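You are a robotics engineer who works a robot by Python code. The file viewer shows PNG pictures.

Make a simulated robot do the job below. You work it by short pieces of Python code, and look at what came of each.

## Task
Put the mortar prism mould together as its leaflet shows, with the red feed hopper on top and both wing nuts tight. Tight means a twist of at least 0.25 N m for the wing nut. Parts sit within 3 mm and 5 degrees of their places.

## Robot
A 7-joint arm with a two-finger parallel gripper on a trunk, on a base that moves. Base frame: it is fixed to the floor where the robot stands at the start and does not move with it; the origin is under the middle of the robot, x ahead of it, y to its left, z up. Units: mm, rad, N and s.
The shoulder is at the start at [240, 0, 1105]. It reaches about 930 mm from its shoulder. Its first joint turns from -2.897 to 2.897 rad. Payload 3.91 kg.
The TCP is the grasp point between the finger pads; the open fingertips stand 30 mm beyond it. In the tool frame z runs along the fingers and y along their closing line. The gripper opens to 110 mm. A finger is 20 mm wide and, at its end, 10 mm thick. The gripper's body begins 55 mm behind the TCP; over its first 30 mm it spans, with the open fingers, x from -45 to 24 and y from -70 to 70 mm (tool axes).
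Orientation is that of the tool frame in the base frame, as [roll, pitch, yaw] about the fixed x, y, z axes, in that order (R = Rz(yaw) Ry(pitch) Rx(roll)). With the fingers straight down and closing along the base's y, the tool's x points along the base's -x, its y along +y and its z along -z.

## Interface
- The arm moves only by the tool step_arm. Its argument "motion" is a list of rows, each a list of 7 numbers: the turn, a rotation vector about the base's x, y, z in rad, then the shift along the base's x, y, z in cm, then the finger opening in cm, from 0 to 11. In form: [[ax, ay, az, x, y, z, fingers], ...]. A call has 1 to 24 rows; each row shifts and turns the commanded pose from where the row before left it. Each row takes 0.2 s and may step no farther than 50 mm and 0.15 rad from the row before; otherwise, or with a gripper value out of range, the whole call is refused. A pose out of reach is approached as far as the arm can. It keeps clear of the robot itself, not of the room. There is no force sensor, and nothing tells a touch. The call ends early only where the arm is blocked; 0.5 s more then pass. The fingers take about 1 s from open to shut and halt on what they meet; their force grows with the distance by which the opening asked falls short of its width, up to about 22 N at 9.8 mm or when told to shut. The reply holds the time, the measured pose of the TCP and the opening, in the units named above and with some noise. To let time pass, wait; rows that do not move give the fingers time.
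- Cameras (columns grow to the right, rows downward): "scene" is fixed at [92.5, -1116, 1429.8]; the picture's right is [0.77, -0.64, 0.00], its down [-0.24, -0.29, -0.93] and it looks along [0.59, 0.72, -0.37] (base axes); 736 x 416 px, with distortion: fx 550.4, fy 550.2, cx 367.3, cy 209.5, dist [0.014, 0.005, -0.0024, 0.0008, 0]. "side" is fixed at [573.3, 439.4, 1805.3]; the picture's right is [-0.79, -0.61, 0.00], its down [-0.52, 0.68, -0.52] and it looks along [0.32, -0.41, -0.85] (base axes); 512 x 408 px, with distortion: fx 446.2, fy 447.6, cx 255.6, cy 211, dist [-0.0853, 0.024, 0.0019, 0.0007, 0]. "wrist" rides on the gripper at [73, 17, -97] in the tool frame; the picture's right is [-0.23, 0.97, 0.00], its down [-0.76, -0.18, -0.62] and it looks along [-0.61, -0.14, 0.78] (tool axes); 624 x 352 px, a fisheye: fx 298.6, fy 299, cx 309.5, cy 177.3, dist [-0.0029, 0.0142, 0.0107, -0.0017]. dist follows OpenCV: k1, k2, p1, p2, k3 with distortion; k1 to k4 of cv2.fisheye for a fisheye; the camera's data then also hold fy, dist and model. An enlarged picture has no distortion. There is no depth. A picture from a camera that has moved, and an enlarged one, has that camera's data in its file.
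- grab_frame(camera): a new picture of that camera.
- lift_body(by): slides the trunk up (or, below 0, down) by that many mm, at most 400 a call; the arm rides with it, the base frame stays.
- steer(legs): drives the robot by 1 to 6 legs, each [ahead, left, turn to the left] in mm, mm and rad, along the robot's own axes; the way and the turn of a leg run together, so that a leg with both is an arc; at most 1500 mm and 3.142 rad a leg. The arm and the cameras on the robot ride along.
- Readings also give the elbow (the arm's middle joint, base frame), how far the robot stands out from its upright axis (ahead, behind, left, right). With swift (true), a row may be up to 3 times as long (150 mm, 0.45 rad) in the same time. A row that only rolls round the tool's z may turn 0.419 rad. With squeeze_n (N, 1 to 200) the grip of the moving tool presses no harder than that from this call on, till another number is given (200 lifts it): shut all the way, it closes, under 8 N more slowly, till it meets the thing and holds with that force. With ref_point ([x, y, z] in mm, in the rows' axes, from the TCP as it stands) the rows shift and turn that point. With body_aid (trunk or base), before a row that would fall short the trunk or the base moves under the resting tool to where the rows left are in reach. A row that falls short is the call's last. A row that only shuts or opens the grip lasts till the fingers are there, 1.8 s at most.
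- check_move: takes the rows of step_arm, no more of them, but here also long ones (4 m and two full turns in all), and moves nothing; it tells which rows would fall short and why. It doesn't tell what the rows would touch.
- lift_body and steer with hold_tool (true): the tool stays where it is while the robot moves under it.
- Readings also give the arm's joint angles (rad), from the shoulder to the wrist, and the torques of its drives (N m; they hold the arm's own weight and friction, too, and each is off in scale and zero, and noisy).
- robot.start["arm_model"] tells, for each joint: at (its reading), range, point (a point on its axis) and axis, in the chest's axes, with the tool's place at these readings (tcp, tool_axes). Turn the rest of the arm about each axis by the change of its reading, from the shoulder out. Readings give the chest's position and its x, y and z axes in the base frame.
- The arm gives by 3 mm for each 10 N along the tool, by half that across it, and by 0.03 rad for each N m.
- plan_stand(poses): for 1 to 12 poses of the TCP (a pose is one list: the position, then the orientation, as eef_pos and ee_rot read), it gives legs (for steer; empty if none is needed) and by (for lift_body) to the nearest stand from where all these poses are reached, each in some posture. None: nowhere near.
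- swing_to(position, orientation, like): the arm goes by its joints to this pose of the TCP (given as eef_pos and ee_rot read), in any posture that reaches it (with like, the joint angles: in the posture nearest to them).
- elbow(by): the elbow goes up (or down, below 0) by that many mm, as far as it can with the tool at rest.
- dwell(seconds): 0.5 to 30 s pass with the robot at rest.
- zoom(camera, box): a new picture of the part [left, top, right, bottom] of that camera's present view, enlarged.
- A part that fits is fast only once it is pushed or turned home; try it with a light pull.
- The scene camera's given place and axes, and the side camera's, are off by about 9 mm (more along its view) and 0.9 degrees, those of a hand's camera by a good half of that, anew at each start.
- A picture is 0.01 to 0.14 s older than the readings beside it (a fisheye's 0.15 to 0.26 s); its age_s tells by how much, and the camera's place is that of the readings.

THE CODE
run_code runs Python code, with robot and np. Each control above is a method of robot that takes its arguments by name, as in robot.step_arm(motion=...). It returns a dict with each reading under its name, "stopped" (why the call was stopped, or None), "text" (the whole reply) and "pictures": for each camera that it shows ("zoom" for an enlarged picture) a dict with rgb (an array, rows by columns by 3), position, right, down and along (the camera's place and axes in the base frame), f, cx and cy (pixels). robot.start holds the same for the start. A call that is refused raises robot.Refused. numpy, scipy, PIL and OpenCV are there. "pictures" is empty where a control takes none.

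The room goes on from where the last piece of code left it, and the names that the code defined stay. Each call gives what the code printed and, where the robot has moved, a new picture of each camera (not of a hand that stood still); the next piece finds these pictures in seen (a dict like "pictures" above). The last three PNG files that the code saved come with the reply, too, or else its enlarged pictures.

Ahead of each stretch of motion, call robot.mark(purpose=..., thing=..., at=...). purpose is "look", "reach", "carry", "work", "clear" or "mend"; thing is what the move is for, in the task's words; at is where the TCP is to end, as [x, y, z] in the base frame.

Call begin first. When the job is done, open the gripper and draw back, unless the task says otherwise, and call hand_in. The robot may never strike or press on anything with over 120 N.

Request:
begin()

```text
The code runs in /workdir/runs/start0.
t: 0.0
eef_pos: [502.4, -324.0, 1090.3]
ee_rot: [-3.14, 0.0, 3.141]
finger_gap: 110.1
joint angles: [-0.073, 1.667, 1.115, 1.963, 1.292, 1.948, 1.175]
joint torques: [1.35, 14.35, -6.42, -0.53, -0.08, -0.32, -0.01]
elbow: [598.0, -5.8, 1153.8]
trunk travel left (down, up): [-620.0, 63.0]
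robot x, y, heading: [-2.2, 1.6, 0.003]
stands out: [664.0, 340.0, 340.0, 394.0]
chest position: [139.5, 0.6, 1104.4]
chest axes: [[1.0, 0.0, 0.0], [0.0, 1.0, 0.0], [0.0, 0.0, 1.0]]
at 0 s; pictures: scene, wrist, side
```

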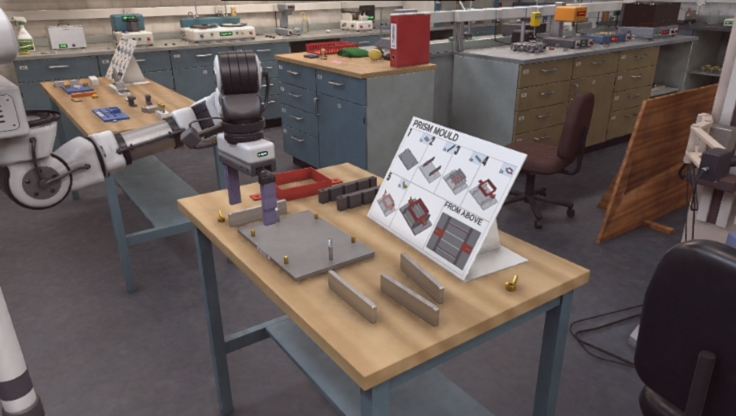

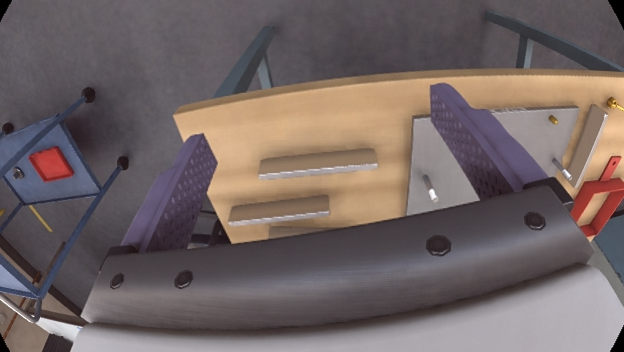

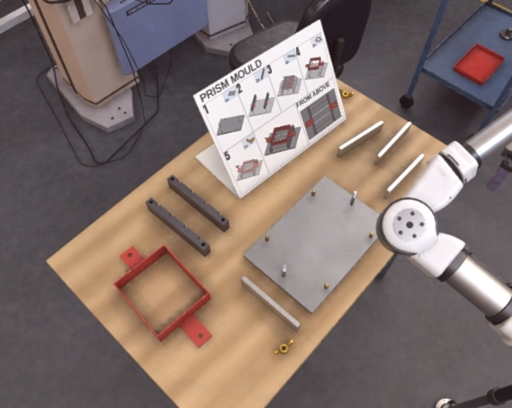

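```python
from PIL import Image
import cv2, json
def sv(p,name): Image.fromarray(p['rgb'] if isinstance(p,dict) else p).save(name)
print({k:v for k,v in robot.start.items() if k not in('pictures',)})
for k,p in robot.start['pictures'].items(): print(k,{a:b for a,b in p.items() if a!='rgb'})
r=robot.zoom(camera='scene',box=[360,110,540,290]); print(r['text']); print({a:b for a,b in r['pictures']['zoom'].items() if a!='rgb'}, r['pictures']['zoom']['rgb'].shape)
sv(r['pictures']['zoom'],'a.png')
r=robot.zoom(camera='side',box=[185,15,365,200]); sv(r['pictures']['zoom'],'b.png')
```

```text
{'stopped': None, 'text': 't: 0.0\neef_pos: [502.4, -324.0, 1090.3]\nee_rot: [-3.14, 0.0, 3.141]\nfinger_gap: 110.1\njoint angles: [-0.073, 1.667, 1.115, 1.963, 1.292, 1.948, 1.175]\njoint torques: [1.35, 14.35, -6.42, -0.53, -0.08, -0.32, -0.01]\nelbow: [598.0, -5.8, 1153.8]\ntrunk travel left (down, up): [-620.0, 63.0]\nrobot x, y, heading: [-2.2, 1.6, 0.003]\nstands out: [664.0, 340.0, 340.0, 394.0]\nchest position: [139.5, 0.6, 1104.4]\nchest axes: [[1.0, 0.0, 0.0], [0.0, 1.0, 0.0], [0.0, 0.0, 1.0]]', 't': 0.0, 'eef_pos': [502.4, -324.0, 1090.3], 'ee_rot': [-3.14, 0.0, 3.141], 'finger_gap': 110.1, 'joint angles': [-0.073, 1.667, 1.115, 1.963, 1.292, 1.948, 1.175], 'joint torques': [1.35, 14.35, -6.42, -0.53, -0.08, -0.32, -0.01], 'elbow': [598.0, -5.8, 1153.8], 'trunk travel left (down, up)': [-620.0, 63.0], 'robot x, y, heading': [-2.2, 1.6, 0.003], 'stands out': [664.0, 340.0, 340.0, 394.0], 'chest position': [139.5, 0.6, 1104.4], 'chest axes': [[1.0, 0.0, 0.0], [0.0, 1.0, 0.0], [0.0, 0.0, 1.0]], 'arm_model': {'at': [-0.07348, 1.66609, 1.11457, 1.96384, 1.29189, 1.94831, 1.1753], 'range': [[-2.86234, 2.86234], [-1.15192, 2.16421], [-2.56563, 2.56563], [0.03491, 2.56563], [-2.86234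, 2.86234], [-2.00713, 2.00713], [-3.00197, 3.00197]], 'point': [[100.0, 0.0, 100.0], [100.0, 0.0, 0.0], [207.2, 7.9, 10.3], [458.2, -5.4, 49.7], [449.7, -114.0, 101.2], [362.0, -324.0, 191.5], [362.0, -324.0, 121.5]], 'axis': [[0.0, 0.0, -1.0], [0.0734, -0.9973, 0.0], [0.9928, 0.073, 0.0952], [0.1176, -0.4331, -0.8936], [-0.3581, -0.8578, 0.3686], [0.9228, -0.3853, 0.0], [0.0, 0.0, -1.0]], 'slides': [False, False, False, False, False, False, False], 'tcp': [362.0, -324.0, -13.5], 'tool_axes': [[-1.0, 0.0, 0.0], [0.0, 1.0, 0.0], [0.0, 0.0, -1.0]]}}
scene {'position': array([   92.5, -1116. ,  1429.8]), 'right': array([ 0.7713, -0.6365,  0.    ]), 'down': array([-0.2374, -0.2877, -0.9278]), 'along': array([ 0.5906,  0.7156, -0.373 ]), 'f': 550.4, 'cx': 367.3, 'cy': 209.5, 'fy': 550.2, 'dist': array([ 0.014 ,  0.005 , -0.0024,  0.0008,  0.    ]), 'model': 'radial', 'age_s': 0.05}
wrist {'position': array([ 430.5, -306.6, 1187. ]), 'right': array([ 2.269e-01,  9.739e-01, -1.000e-04]), 'down': array([ 0.763 , -0.1777,  0.6215]), 'along': array([ 0.6053, -0.141 , -0.7834]), 'f': 298.6, 'cx': 309.5, 'cy': 177.3, 'fy': 299.0, 'dist': array([-0.0029,  0.0142,  0.0107, -0.0017]), 'model': 'fisheye', 'age_s': 0.178}
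side {'position': array([ 573.3,  439.4, 1805.3]), 'right': array([-0.7946, -0.6071,  0.    ]), 'down': array([-0.5185,  0.6787, -0.5201]), 'along': array([ 0.3157, -0.4133, -0.8541]), 'f': 446.2, 'cx': 255.6, 'cy': 211.0, 'fy': 447.6, 'dist': array([-0.0853,  0.024 ,  0.0019,  0.0007,  0.    ]), 'model': 'radial', 'age_s': 0.029}
2.31 times; it has an f, cx and cy of its own
{'position': array([   92.5, -1116. ,  1429.8]), 'right': array([ 0.7713, -0.6365,  0.    ]), 'down': array([-0.2374, -0.2877, -0.9278]), 'along': array([ 0.5906,  0.7156, -0.373 ]), 'f': 1272.2, 'cx': 177.1, 'cy': 229.6, 'age_s': 0.05} (416, 736, 3)
at 0 s; pictures: a.png, b.png
```

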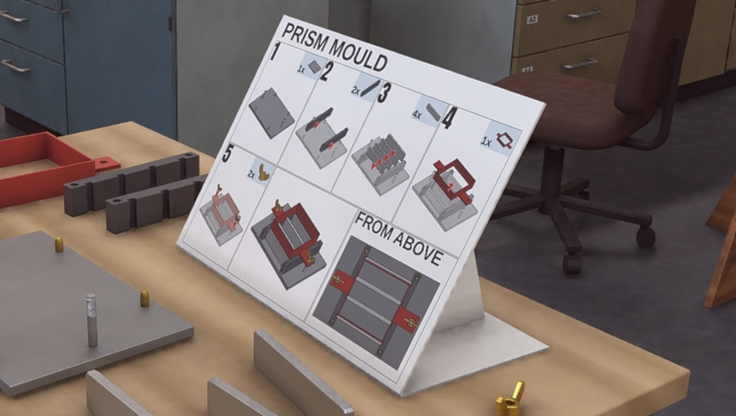

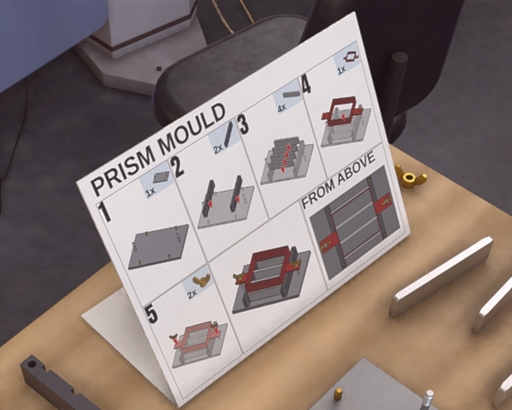

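```python
def zm(cam,box,name=None):
    p=robot.zoom(camera=cam,box=box)['pictures']['zoom']
    if name: sv(p,name)
    return p
p1=zm('scene',[385,125,490,200],'a.png')
p2=zm('scene',[380,185,490,280],'b.png')
p3=zm('scene',[430,130,530,215],'c.png')
```

```text
at 0 s; pictures: a.png, b.png, c.png
```

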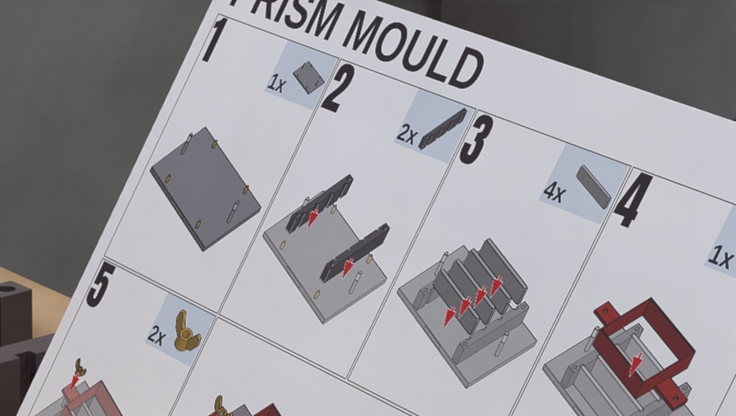

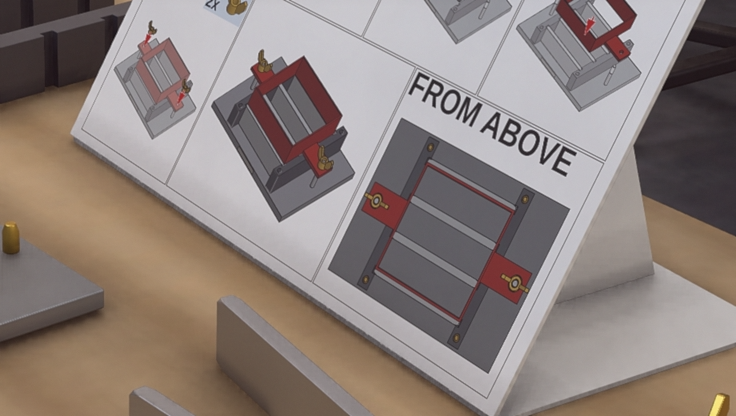

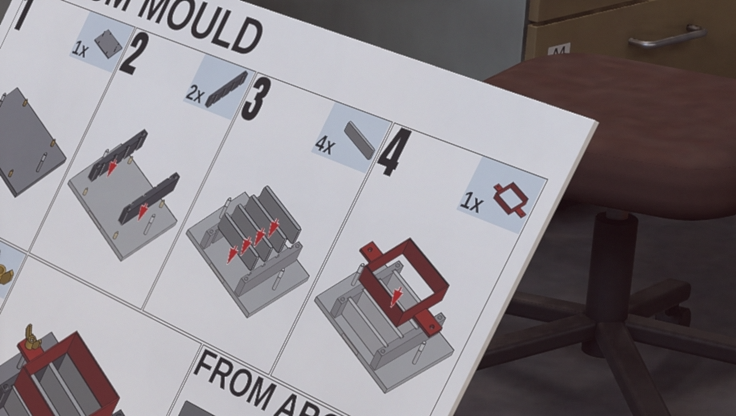

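```python
p1=zm('side',[205,75,290,145],'a.png')
p2=zm('side',[260,35,345,105],'b.png')
p3=zm('side',[258,85,348,160],'c.png')
```

```text
at 0 s; pictures: a.png, b.png, c.png
```

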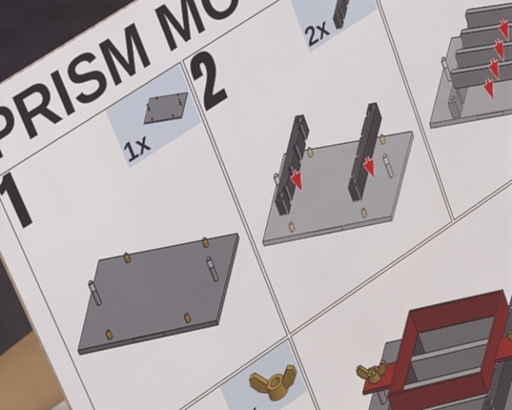

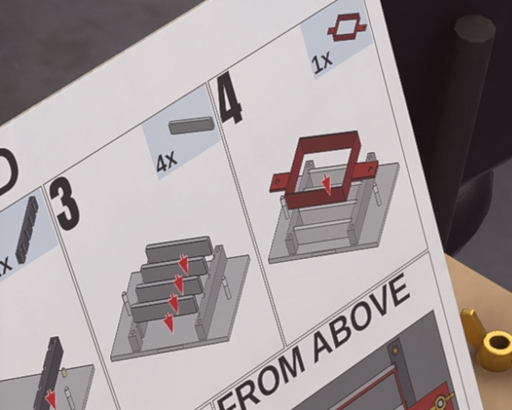

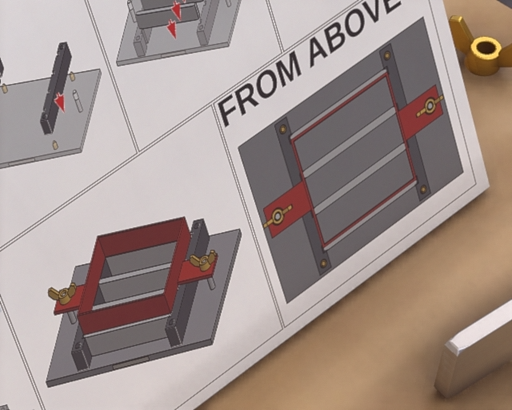

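```python
p1=zm('side',[235,170,395,320],'a.png')
p2=zm('side',[135,165,245,265],'b.png')
p3=zm('side',[105,235,225,355],'c.png')
```

```text
at 0 s; pictures: a.png, b.png, c.png
```

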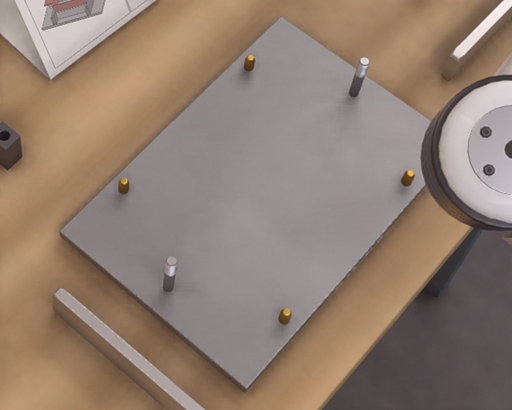

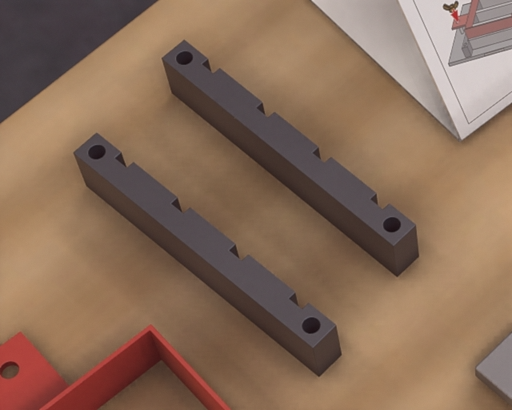

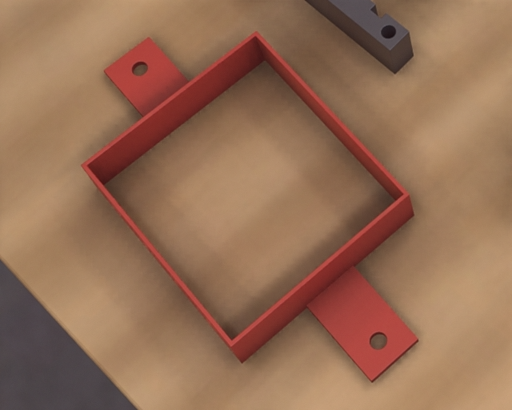

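```python
p1=zm('scene',[225,195,385,290],'a.png')
p2=zm('scene',[270,160,390,225],'b.png')
p3=zm('scene',[315,245,455,335],'c.png')
```

```text
at 0 s; pictures: a.png, b.png, c.png
```

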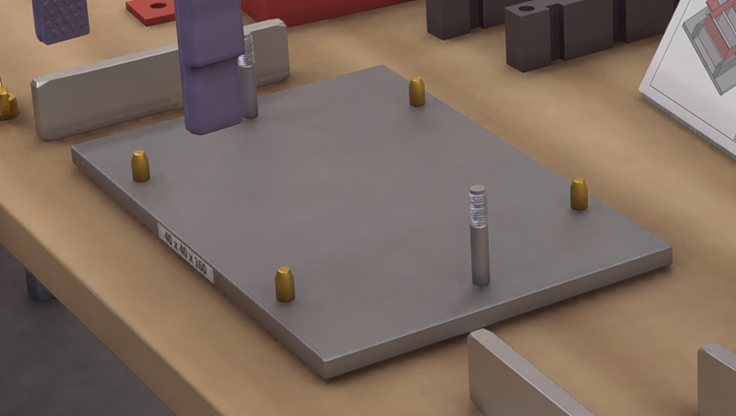

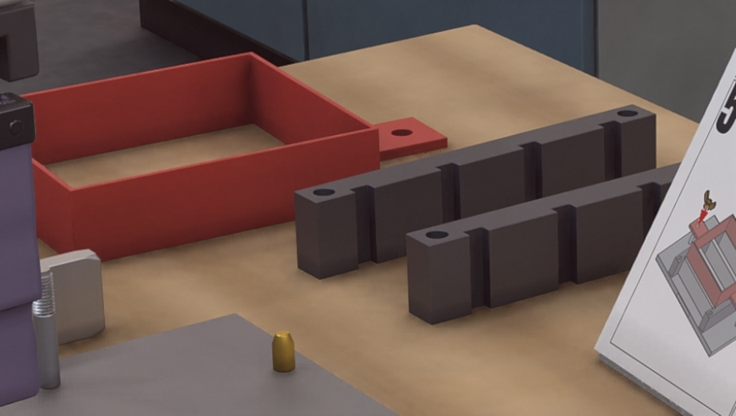

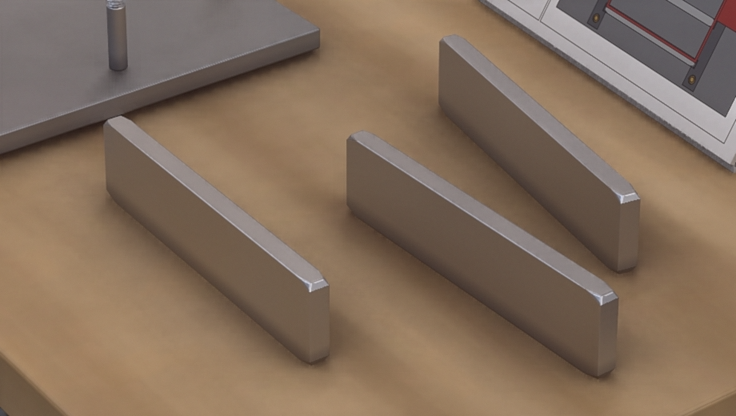

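```python
def crop(p,c,w,h,s=2):
    im=p['rgb'] if isinstance(p,dict) else p
    x0=int(c[0]-w//2);y0=int(c[1]-h//2)
    M=np.float32([[s,0,-s*x0+(s-1)/2],[0,s,-s*y0+(s-1)/2]])
    return cv2.warpAffine(im,M,(w*s,h*s),flags=cv2.INTER_CUBIC)
a=zm('side',[264,331,304,363]); b=zm('side',[326,78,366,110]); c=zm('scene',[491,272,531,294]); d=zm('scene',[201,205,241,227])
for q in (a,b,c,d): print(q['f'],q['cx'],q['cy'],q['rgb'].shape)
sv(np.hstack([a['rgb'],b['rgb']]),'a.png'); sv(np.vstack([c['rgb'],d['rgb']]),'b.png')
e=zm('scene',[310,236,355,264]); f=zm('scene',[205,135,305,230]); sv(np.vstack([e['rgb'],f['rgb']]),'c.png')
```

```text
5602.6 -103.6 -1508.9 (410, 512, 3)
5543.6 -879.1 1670.6 (410, 512, 3)
8791.9 -1924.6 -967.1 (416, 736, 3)
8791.9 2703.9 102.3 (416, 736, 3)
at 0 s; pictures: a.png, b.png, c.png
```

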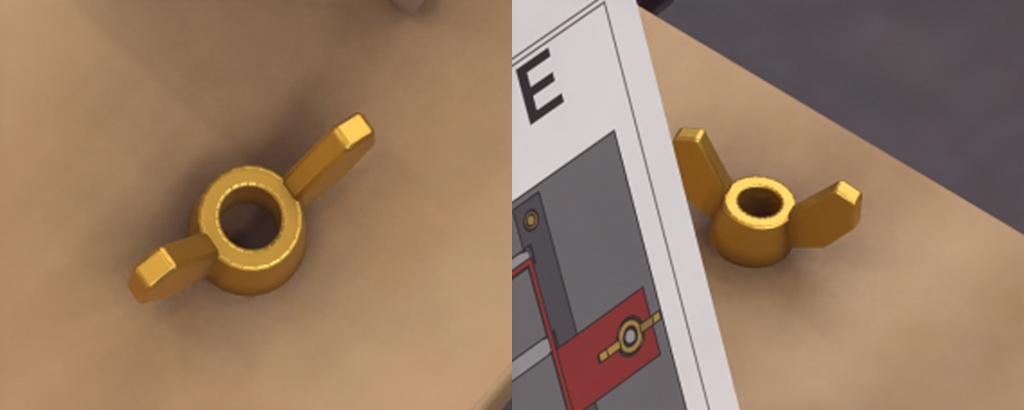

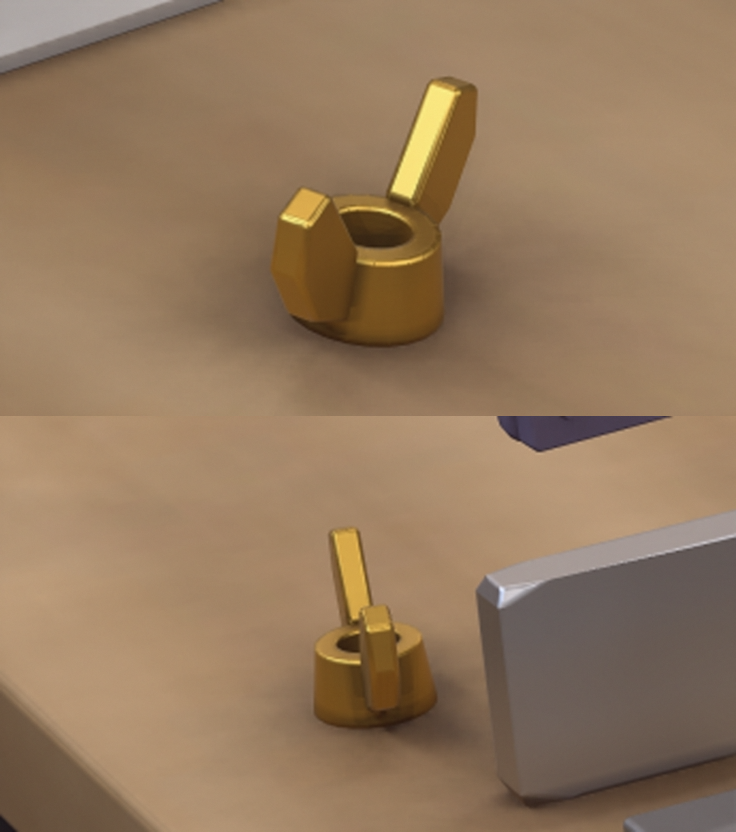

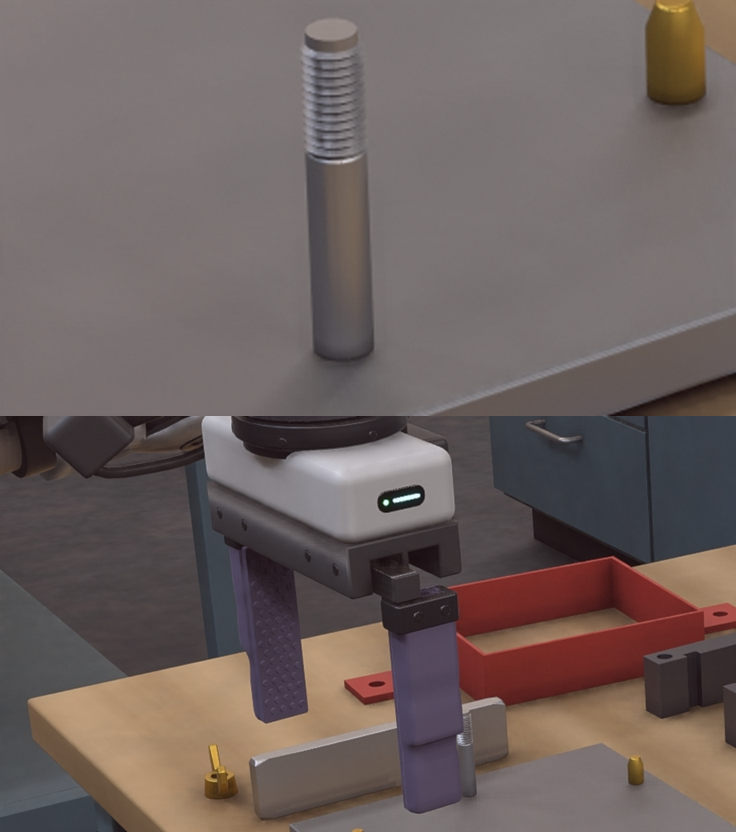

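```python
from scipy.spatial.transform import Rotation as Rot
from scipy.optimize import least_squares
np.set_printoptions(precision=2,suppress=True,linewidth=150)
P0=robot.start['pictures']
def Rcam(p):
    R=np.array([p['right'],p['down'],p['along']],float).T
    U,_,Vt=np.linalg.svd(R); return U@Vt
def Kof(p): return np.array([[p['f'],0,p['cx']],[0,p.get('fy',p['f']),p['cy']],[0,0,1.]])
def norm(p,uv):
    uv=np.array(uv,float).reshape(-1,1,2)
    if 'dist' not in p: o=(uv[:,0]-[p['cx'],p['cy']])/p['f']
    elif p['model']=='fisheye': o=cv2.fisheye.undistortPoints(uv,Kof(p),np.array(p['dist']))[:,0]
    else: o=cv2.undistortPoints(uv,Kof(p),np.array(p['dist']))[:,0]
    return o[0] if len(o)==1 else o
def pix(p,n):
    n=np.array(n,float).reshape(-1,2)
    if 'dist' not in p: o=n*p['f']+[p['cx'],p['cy']]
    elif p['model']=='fisheye': o=cv2.fisheye.distortPoints(n.reshape(-1,1,2),Kof(p),np.array(p['dist']))[:,0]
    else: o=cv2.projectPoints(np.c_[n,np.ones(len(n))],np.zeros(3),np.zeros(3),Kof(p),np.array(p['dist']))[0][:,0]
    return o[0] if len(o)==1 else o
CAM={k:(Rcam(P0[k]),np.array(P0[k]['position'],float)) for k in('scene','side')}
CAM0=dict(CAM)
def proj(c,X):
    R,t=CAM[c] if isinstance(c,str) else c
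    q=(np.array(X,float)-t)@R
    return q[...,:2]/q[...,2:3]
def onz(c,n,z):
    R,t=CAM[c] if isinstance(c,str) else c
    d=R@np.r_[n,1]; return t+d*(z-t[2])/d[2]
def tri(obs):
    A=np.zeros((3,3));b=np.zeros(3);L=[]
    for c,n in obs:
        R,t=CAM[c] if isinstance(c,str) else c
        d=R@np.r_[n,1];d/=np.linalg.norm(d);M=np.eye(3)-np.outer(d,d);A+=M;b+=M@t;L.append((M,t))
    X=np.linalg.solve(A,b); return X,[float(np.linalg.norm(M@(X-t))) for M,t in L]
OBS={'scene':{},'side':{}}
def add(c,p,d):
    for k,v in d.items(): OBS[c][k]=norm(p,v)
add('side',zm('side',[235,170,395,320]),dict(A=(281,17),B=(61,233),C=(247,385),P1=(250,57),P2=(124,180),P3=(286,310),P4=(409,172),S1=(364,61),S2=(171,261)))
add('scene',zm('scene',[225,195,385,290]),dict(A=(671,248),B=(383,66),C=(72,147),D=(326,363),P1=(579,180),P2=(417,79),P3=(140,152),P4=(284,269),S1=(477,188),S2=(247,35)))
add('side',zm('side',[135,165,245,265]),dict(W1n=(392,224),W1f=(184,58),W2n=(311,325),W2f=(97,152)))
add('scene',zm('scene',[270,160,390,225]),dict(W1n=(436,234),W2n=(323,192),W2f=(627,113),Hf=(401,132),H2=(250,53),H1=(377,128),H4=(71,191)))
add('side',zm('side',[105,235,225,355]),dict(Hf=(140,68),Hn=(378,341),H1=(257,32),H2=(82,166),H3=(233,347),H4=(410,196)))
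add('scene',zm('scene',[205,135,305,230]),dict(Hn=(377,684-416)))
add('side',a,dict(N1=(249,216),N1a=(352,130),N1b=(156,264)));add('side',b,dict(N2=(760-512,200),N2a=(689-512,134),N2b=(845-512,190)))
add('scene',c,dict(N2=(372,228),N2a=(304,204),N2b=(452,81)));add('scene',d,dict(N1=(368,641-416),N1a=(374,610-416),N1b=(344,531-416)))
for k in OBS['side']:
    if k in OBS['scene']: print(k,*tri([(c_,OBS[c_][k]) for c_ in OBS]))
```

```text
A [ 849.28 -221.57  849.54] [2.602549962113225, 2.6025499621131964]
B [874.2   92.41 852.43] [1.5725990604777094, 1.5725990604778526]
C [667.16 108.54 850.07] [1.942921922690472, 1.9429219226906338]
P1 [ 841.49 -152.01  868.04] [1.9793391124300497, 1.9793391124300297]
P2 [855.81  25.31 869.8 ] [0.8116562510127368, 0.8116562510127776]
P3 [676.13  41.31 867.07] [0.975971850952268, 0.975971850952281]
P4 [ 661.45 -135.76  865.17] [0.3550215879579754, 0.35502158795802663]
S1 [ 747.29 -187.47  903.92] [1.5076557171381095, 1.5076557171382101]
S2 [770.06  77.61 904.62] [0.17364425369771228, 0.1736442536975645]
W1n [963.88  58.19 880.81] [1.24641150683298, 1.2464115068330226]
W2n [957.28 138.02 881.11] [0.532726370637728, 0.532726370637552]
W2f [1136.41  127.85  884.05] [2.344389293223692, 2.344389293223676]
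Hf [1089.6   255.83  851.46] [0.6881536456809216, 0.6881536456806394]
Hn [829.83 299.2  845.92] [1.4786938811430579, 1.4786938811435246]
H1 [1028.86  193.39  882.95] [1.1752314809280762, 1.1752314809282083]
H2 [1049.86  335.42  884.24] [0.1859689368656135, 0.1859689368653354]
H4 [867.86 219.75 879.63] [0.14190810639399812, 0.1419081063943496]
N1 [671.22 211.36 848.17] [2.3095072873827562, 2.309507287382822]
N1a [664.52 192.51 861.67] [2.146257214027222, 2.146257214027168]
N1b [677.38 230.23 861.12] [2.4761082558985463, 2.4761082558983625]
N2 [ 968.05 -523.55  848.72] [5.444412502857128, 5.444412502857029]
N2a [ 979.7  -514.96  853.45] [6.9718309465896215, 6.971830946589984]
N2b [ 956.43 -530.85  869.14] [17.523775218799784, 17.52377521879961]
at 0 s; pictures: 025_zoom.png, 026_zoom.png, 027_zoom.png
```

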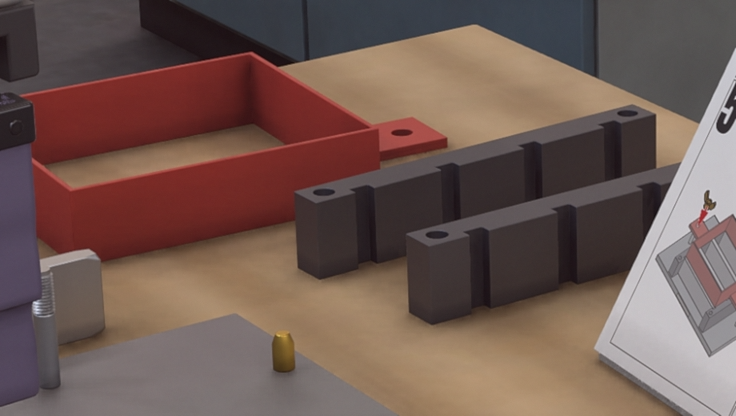

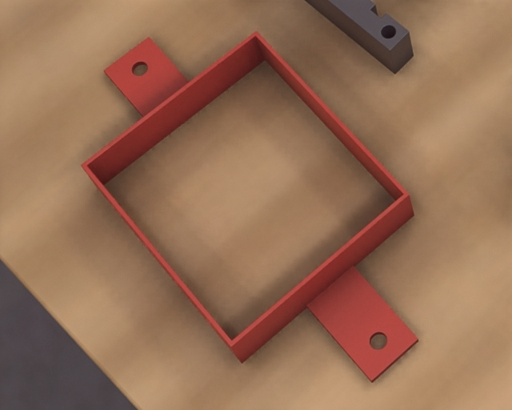

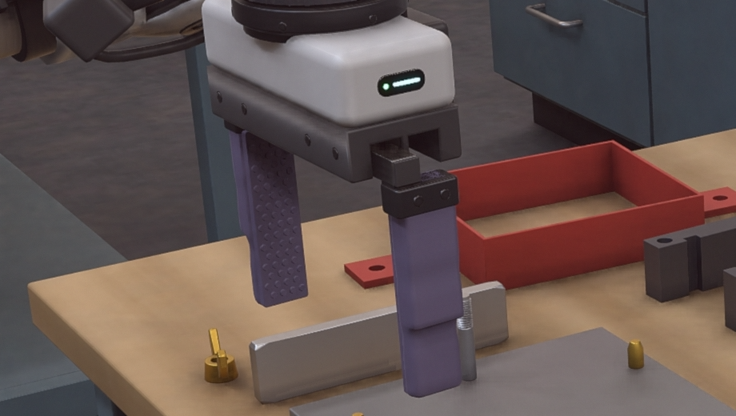

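```python
def zat(cam,n,mag=12):
    """zoom centred on the normalised point n"""
    p=P0[cam]; H,W=p['rgb'].shape[:2]
    u=pix(p,n); w=W/mag/2; h=H/mag/2
    box=[max(0,u[0]-w),max(0,u[1]-h),min(W,u[0]+w),min(H,u[1]+h)]
    return zm(cam,[int(round(x)) for x in box])
def tile(z,n,F,T=160):
    u=pix(z,n); s=F/z['f']
    M=np.float32([[s,0,T/2-s*u[0]],[0,s,T/2-s*u[1]]])
    return cv2.warpAffine(z['rgb'],M,(T,T),flags=cv2.INTER_CUBIC)
def cross(t,T,name,g=3):
    c_=T//2; t=t.copy()
    for dx,dy in((1,0),(-1,0),(0,1),(0,-1)):
        cv2.line(t,(c_+dx*g,c_+dy*g),(c_+dx*(g+7),c_+dy*(g+7)),(0,255,0),1)
        for k in (20,40,60): t[c_+dy*k,c_+dx*k]=(0,255,255)
    cv2.putText(t,name,(2,12),cv2.FONT_HERSHEY_SIMPLEX,0.45,(255,255,0),1); t[0]=0;t[:,0]=0
    return t
FF={'scene':550.4*14,'side':446.2*14,'wrist':298.6*8}
def grid(ts,cols):
    while len(ts)%cols: ts.append(np.zeros_like(ts[0]))
    return np.vstack([np.hstack(ts[i:i+cols]) for i in range(0,len(ts),cols)])
def sheet(cam,d,name,T=160,cols=6,F=None,mag=7):
    F=F or FF[cam]
    sv(grid([cross(tile(zat(cam,n,mag),n,F,T),T,k) for k,n in d.items()],cols),name)
def fix(cam,d,corr,F=None):
    F=F or FF[cam]
    for k,v in corr.items(): d[k]=d[k]+np.array(v)/F
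del OBS['scene']['N2a'],OBS['scene']['N2b']
add('scene',c,dict(N2b=(304,204),N2a=(452,81)))
add('scene',P0['scene'],dict(LTL=(415.5,116),LTR=(528,154),LBL=(367,216),LBR=(465,281),TFL=(178,200),TFR=(364,377),TBR=(590,270),TBL=(349,162.5)))
add('side',P0['side'],dict(LTL=(193,95),LTR=(320,19),LBL=(240.5,197),LBR=(346,119),TBL=(46.5,261)))
sheet('scene',OBS['scene'],'a.png'); sheet('side',OBS['side'],'b.png')
```

```text
at 0 s; pictures: a.png, b.png
```

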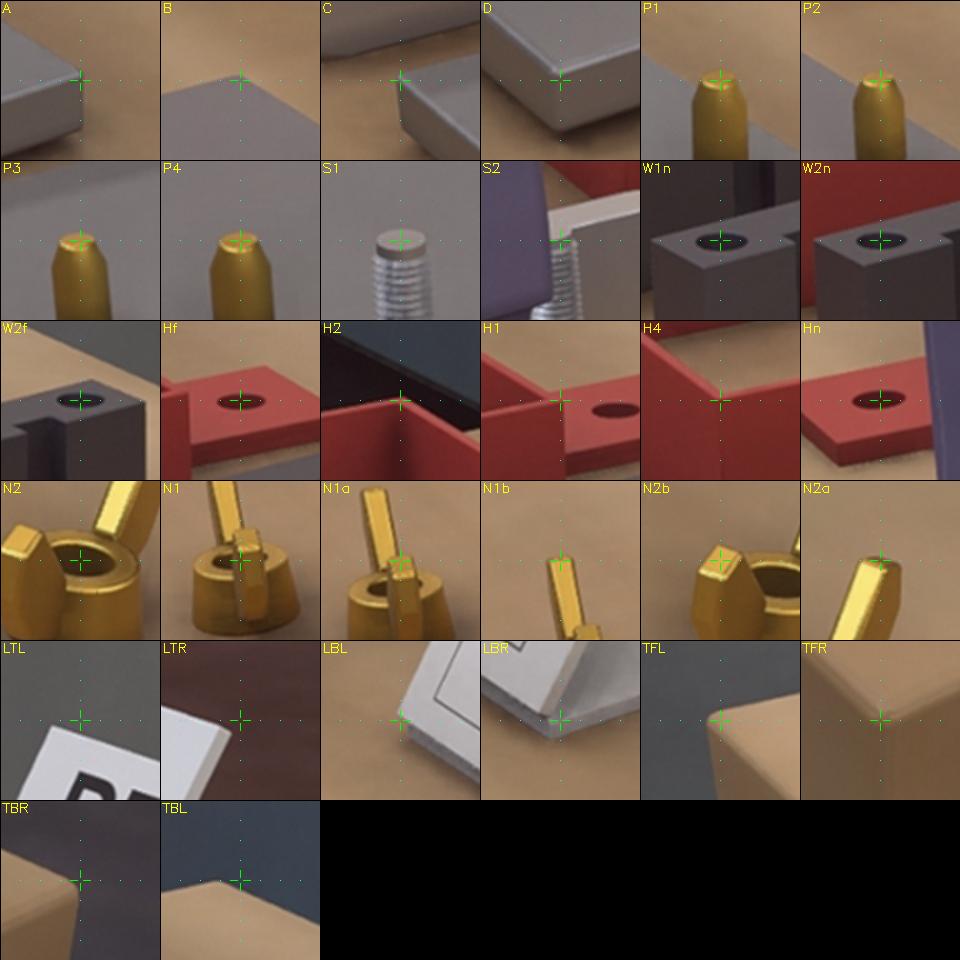

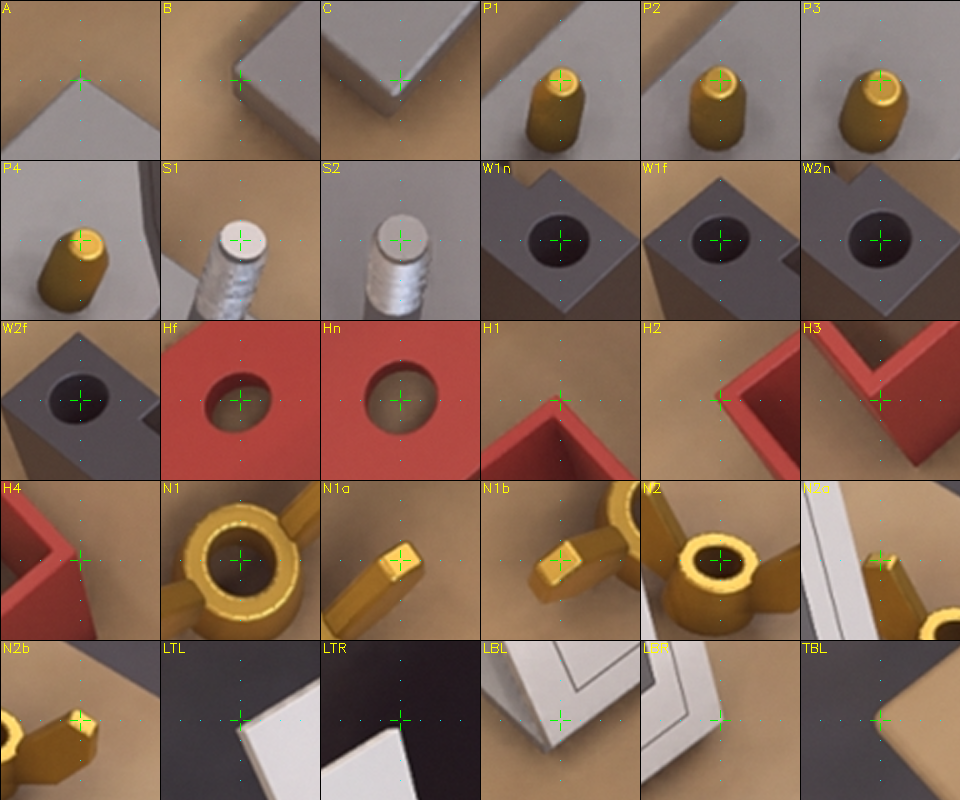

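```python
fix('scene',OBS['scene'],dict(A=(2,-7),B=(0,-7),C=(-2,-2),D=(-1,-6),P1=(-1,0),P2=(-2,1),P3=(-3,2),P4=(-1,2),S1=(1,-1),W1n=(1,1),W2n=(1,1),Hf=(1,1),H2=(0,-2),H1=(0,-2),Hn=(-1,0),N2=(-2,-2),N1=(0,-1),N1a=(2,2),N1b=(0,-2),N2b=(-1,0),N2a=(0,2),LTL=(-29,6),LTR=(-18,9),LBL=(-2,-7),LBR=(-10,0),TFL=(-12,-4),TFR=(0,-5),TBR=(0,6),TBL=(-22,0)))
del OBS['scene']['S2']
fix('side',OBS['side'],dict(A=(0,-4),B=(-7,-12),C=(-6,17),P1=(2,2),P2=(-1,3),P3=(2,8),P4=(7,4),S1=(2,0),S2=(2,-3),W1n=(-1,1),W1f=(1,0),W2f=(-1,-1),Hf=(-2,3),Hn=(1,-3),H1=(-5,-5),H2=(-1,0),H3=(-10,-4),H4=(-3,-8),N1=(1,2),N1a=(2,1),N1b=(0,3),N2=(-2,2),N2a=(0,1),N2b=(3,1),LTL=(3,12),LTR=(-1,10),LBL=(-8,28),LBR=(2,0),TBL=(-6,0)))
z1=zm('side',[330,112,435,200]); z2=zm('side',[230,268,315,336]); z3=zm('side',[447,150,512,202])
sv(np.hstack([z1['rgb'],z2['rgb']]),'a.png'); sv(z3,'b.png')
z4=zm('scene',[215,150,300,230]); z5=zm('scene',[222,192,298,234]); sv(np.vstack([z4['rgb'],z5['rgb']]),'c.png')
rs=[robot.grab_frame(camera='wrist') for i in range(6)]
print(rs[0].keys(), rs[0]['text'])
for r in rs: print(r['pictures']['wrist']['position'],r['pictures']['wrist']['along']*1000, r.get('eef_pos'))
```

```text
dict_keys(['stopped', 'text', 'taken', 'pictures']) taken
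[ 430.5 -306.6 1187. ] [ 605.3 -141.  -783.4] None
[ 430.5 -306.6 1187. ] [ 605.3 -141.  -783.4] None
[ 430.5 -306.6 1187. ] [ 605.3 -141.  -783.4] None
[ 430.5 -306.6 1187. ] [ 605.3 -141.  -783.4] None
[ 430.5 -306.6 1187. ] [ 605.3 -141.  -783.4] None
[ 430.5 -306.6 1187. ] [ 605.3 -141.  -783.4] None
at 0 s; pictures: a.png, b.png, c.png
```

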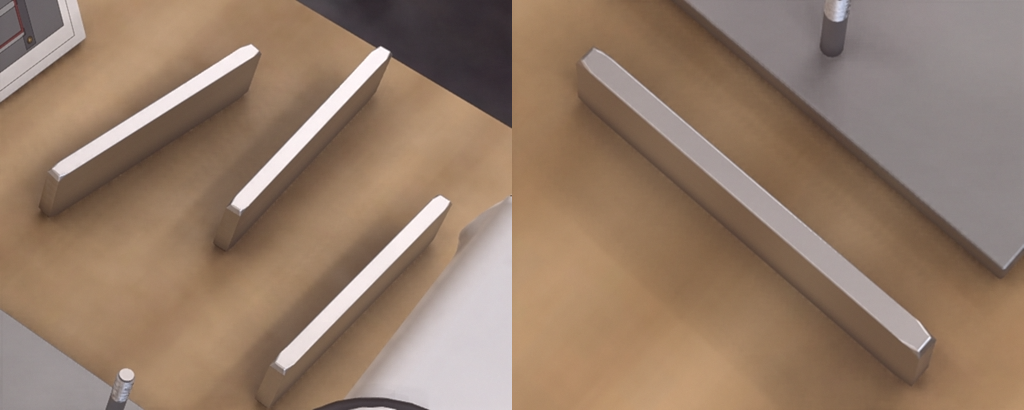

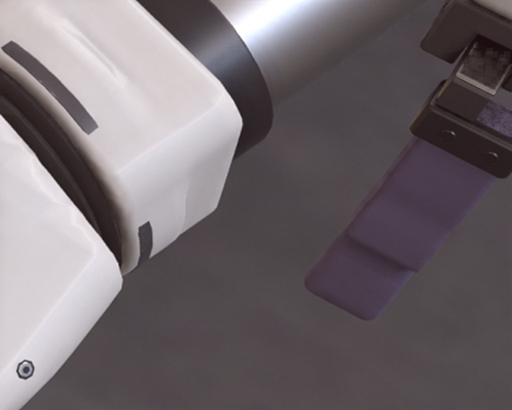

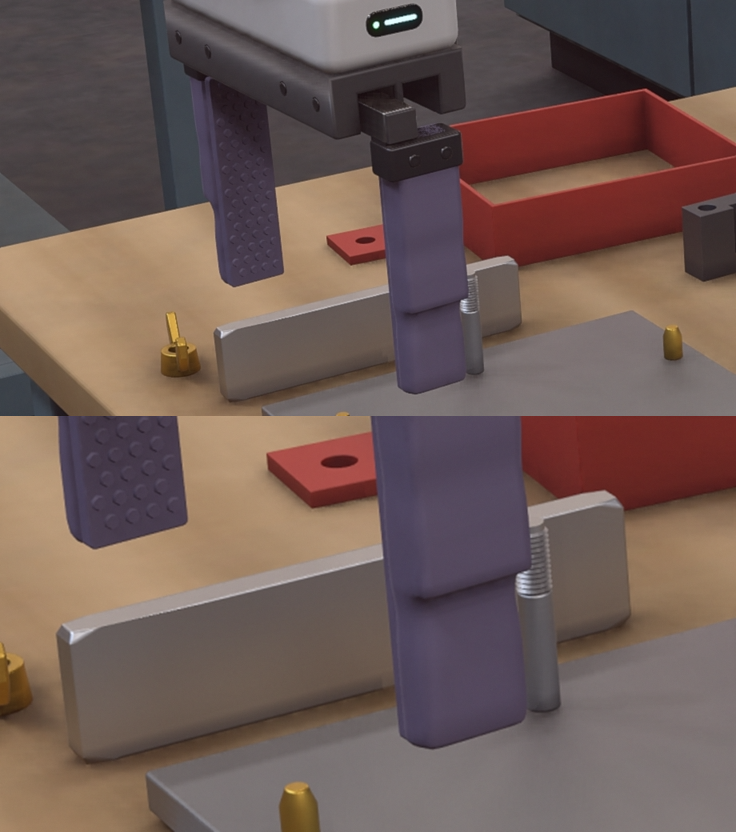

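```python
add('side',z1,dict(Q3l=(57,168),Q3r=(252,48),Q2l=(235,205),Q2r=(383,49),Q1l=(281,364),Q1r=(443,199)))
add('side',z2,dict(Q4f=(594-512,55),Q4n=(923-512,338)))
z6=zm('scene',[315,245,455,335])
add('scene',z6,dict(Q1l=(116,119),Q1r=(317,281),Q2l=(358,134),Q2r=(605,293),Q3l=(452,38),Q3r=(628,194)))
add('scene',z5,dict(Q4n=(70,626-416),Q4f=(609,493-416)))
d1={k:v for k,v in OBS['scene'].items() if k[0]=='Q'};d2={k:v for k,v in OBS['side'].items() if k[0]=='Q'}
sv(grid([cross(tile(zat('scene',n,7),n,FF['scene']),160,k) for k,n in d1.items()]+[cross(tile(zat('side',n,7),n,FF['side']),160,k) for k,n in d2.items()],6),'a.png')
w1=zm('wrist',[390,70,624,250]); w2=zm('wrist',[160,95,400,245])
sv(np.vstack([w1['rgb'],w2['rgb']]),'b.png')
for w in (w1,w2): print({a_:b_ for a_,b_ in w.items() if a_!='rgb'})
```

```text
{'position': array([ 430.5, -306.6, 1187. ]), 'right': array([ 0.23,  0.97, -0.  ]), 'down': array([ 0.76, -0.18,  0.62]), 'along': array([ 0.61, -0.14, -0.78]), 'f': 416.9, 'cx': -115.5, 'cy': 355.4, 'age_s': 0.178}
{'position': array([ 430.5, -306.6, 1187. ]), 'right': array([ 0.23,  0.97, -0.  ]), 'down': array([ 0.76, -0.18,  0.62]), 'along': array([ 0.61, -0.14, -0.78]), 'f': 706.1, 'cx': 397.0, 'cy': 332.0, 'age_s': 0.178}
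at 0 s; pictures: a.png, b.png
```

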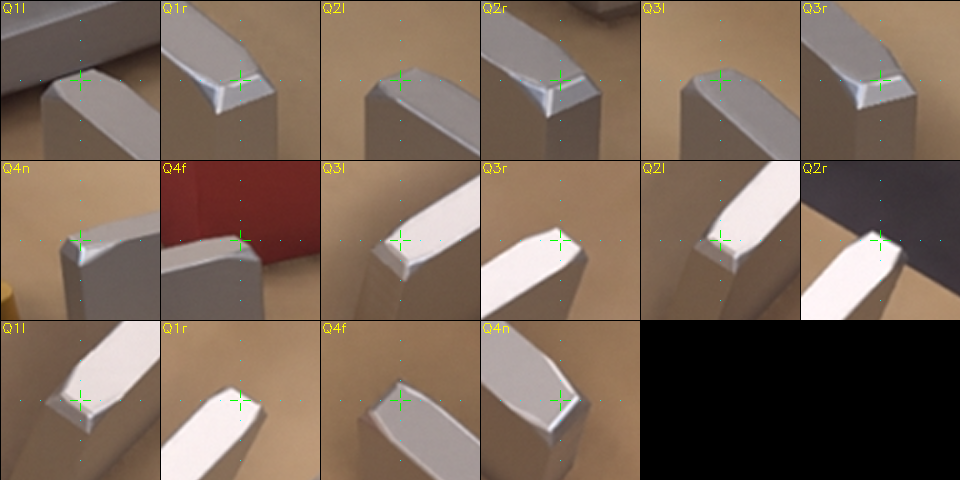

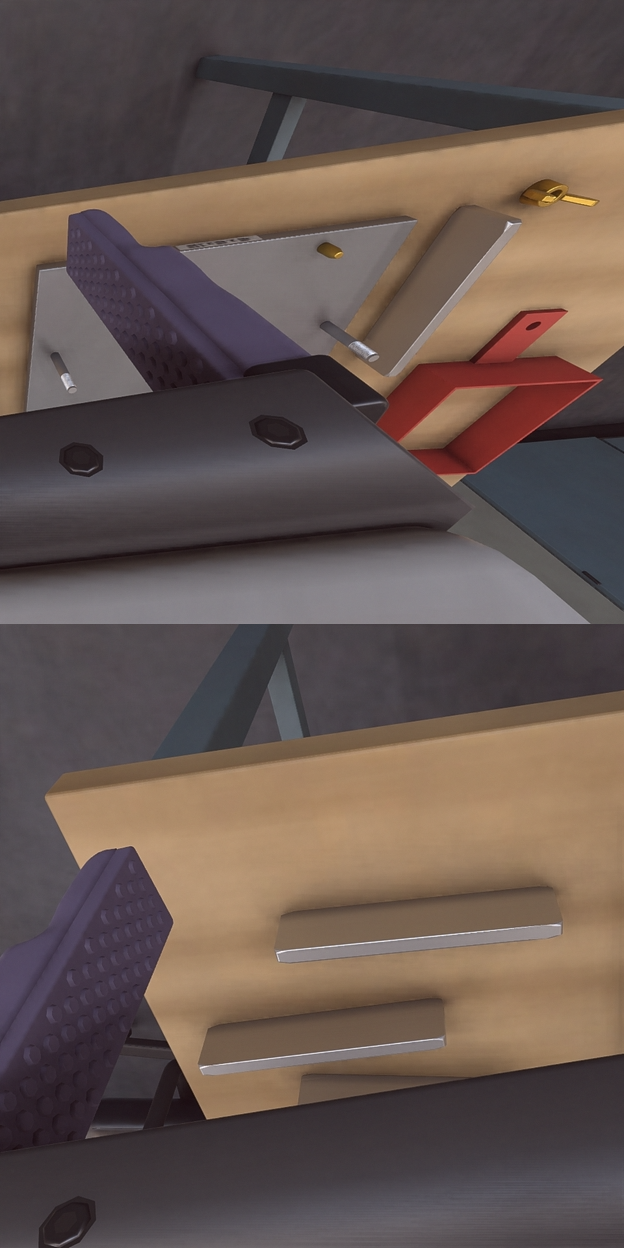

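```python
fix('scene',OBS['scene'],dict(Q1l=(-4,-4),Q1r=(1,2),Q2l=(-1,-3),Q2r=(7,5),Q3l=(-5,-4),Q3r=(2,1),Q4n=(-4,2),Q4f=(2,1)))
fix('side',OBS['side'],dict(Q3l=(-3,10),Q3r=(8,-2),Q2l=(1,5),Q2r=(5,0),Q1l=(-3,6),Q1r=(6,-3),Q4f=(-13,-2),Q4n=(3,13)))
W0={}
for k,v in dict(S1=(71,390),S2=(375,359),P3=(338,254),C=(414,220),D=(39,268),N1=(556,191),Hn=(534,325),H4=(463,387),H3=(601,380),Q4n=(517,222),Q4f=(394,374)).items(): W0[k]=norm(w1,v)
for k,v in dict(Q1l=(562,930),Q1r=(279,957),Q2l=(445,1041),Q2r=(201,1070),TFR=(46,797),fRa=(133,848),fRb=(173,921)).items(): W0[k]=norm(w2,(v[0],v[1]-624))
for k,v in dict(fLa=(70,215),fLb=(67,265)).items(): W0[k]=norm(w1,v)
def zat(cam,n,mag=7):
    p=P0[cam]; H,W=p['rgb'].shape[:2]
    u=pix(p,n); w=W/mag/2; h=H/mag/2
    if cam=='wrist': w=h=min(w,h)*1.2
    box=[max(0,u[0]-w),max(0,u[1]-h),min(W,u[0]+w),min(H,u[1]+h)]
    return zm(cam,[int(round(x)) for x in box])
def wtile(n,F=None,T=160,z=None):
    """tile with the optical axis turned onto n (no stretch); returns tile"""
    F=F or FF['wrist']; z=z or zat('wrist',n)
    Rv=vrot(n); K=np.array([[F,0,T/2],[0,F,T/2],[0,0,1]])
    Hm=K@Rv.T@np.linalg.inv(Kof(z))
    return cv2.warpPerspective(z['rgb'],Hm,(T,T),flags=cv2.INTER_CUBIC)
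def vrot(n):
    d=np.r_[n,1];d/=np.linalg.norm(d); ax=np.cross([0,0,1],d); s=np.linalg.norm(ax)
    return Rot.from_rotvec(ax/max(s,1e-12)*np.arctan2(s,d[2])).as_matrix()
def wsheet(d,name,T=160,cols=6,F=None):
    sv(grid([cross(wtile(n,F,T),T,k) for k,n in d.items()],cols),name)
def wfix(d,corr,F=None):
    F=F or FF['wrist']
    for k,v in corr.items():
        if v is None: d.pop(k,None); continue
        q=vrot(d[k])@np.array([v[0]/F,v[1]/F,1]); d[k]=q[:2]/q[2]
wsheet(W0,'a.png')
```

```text
at 0 s; pictures: a.png
```

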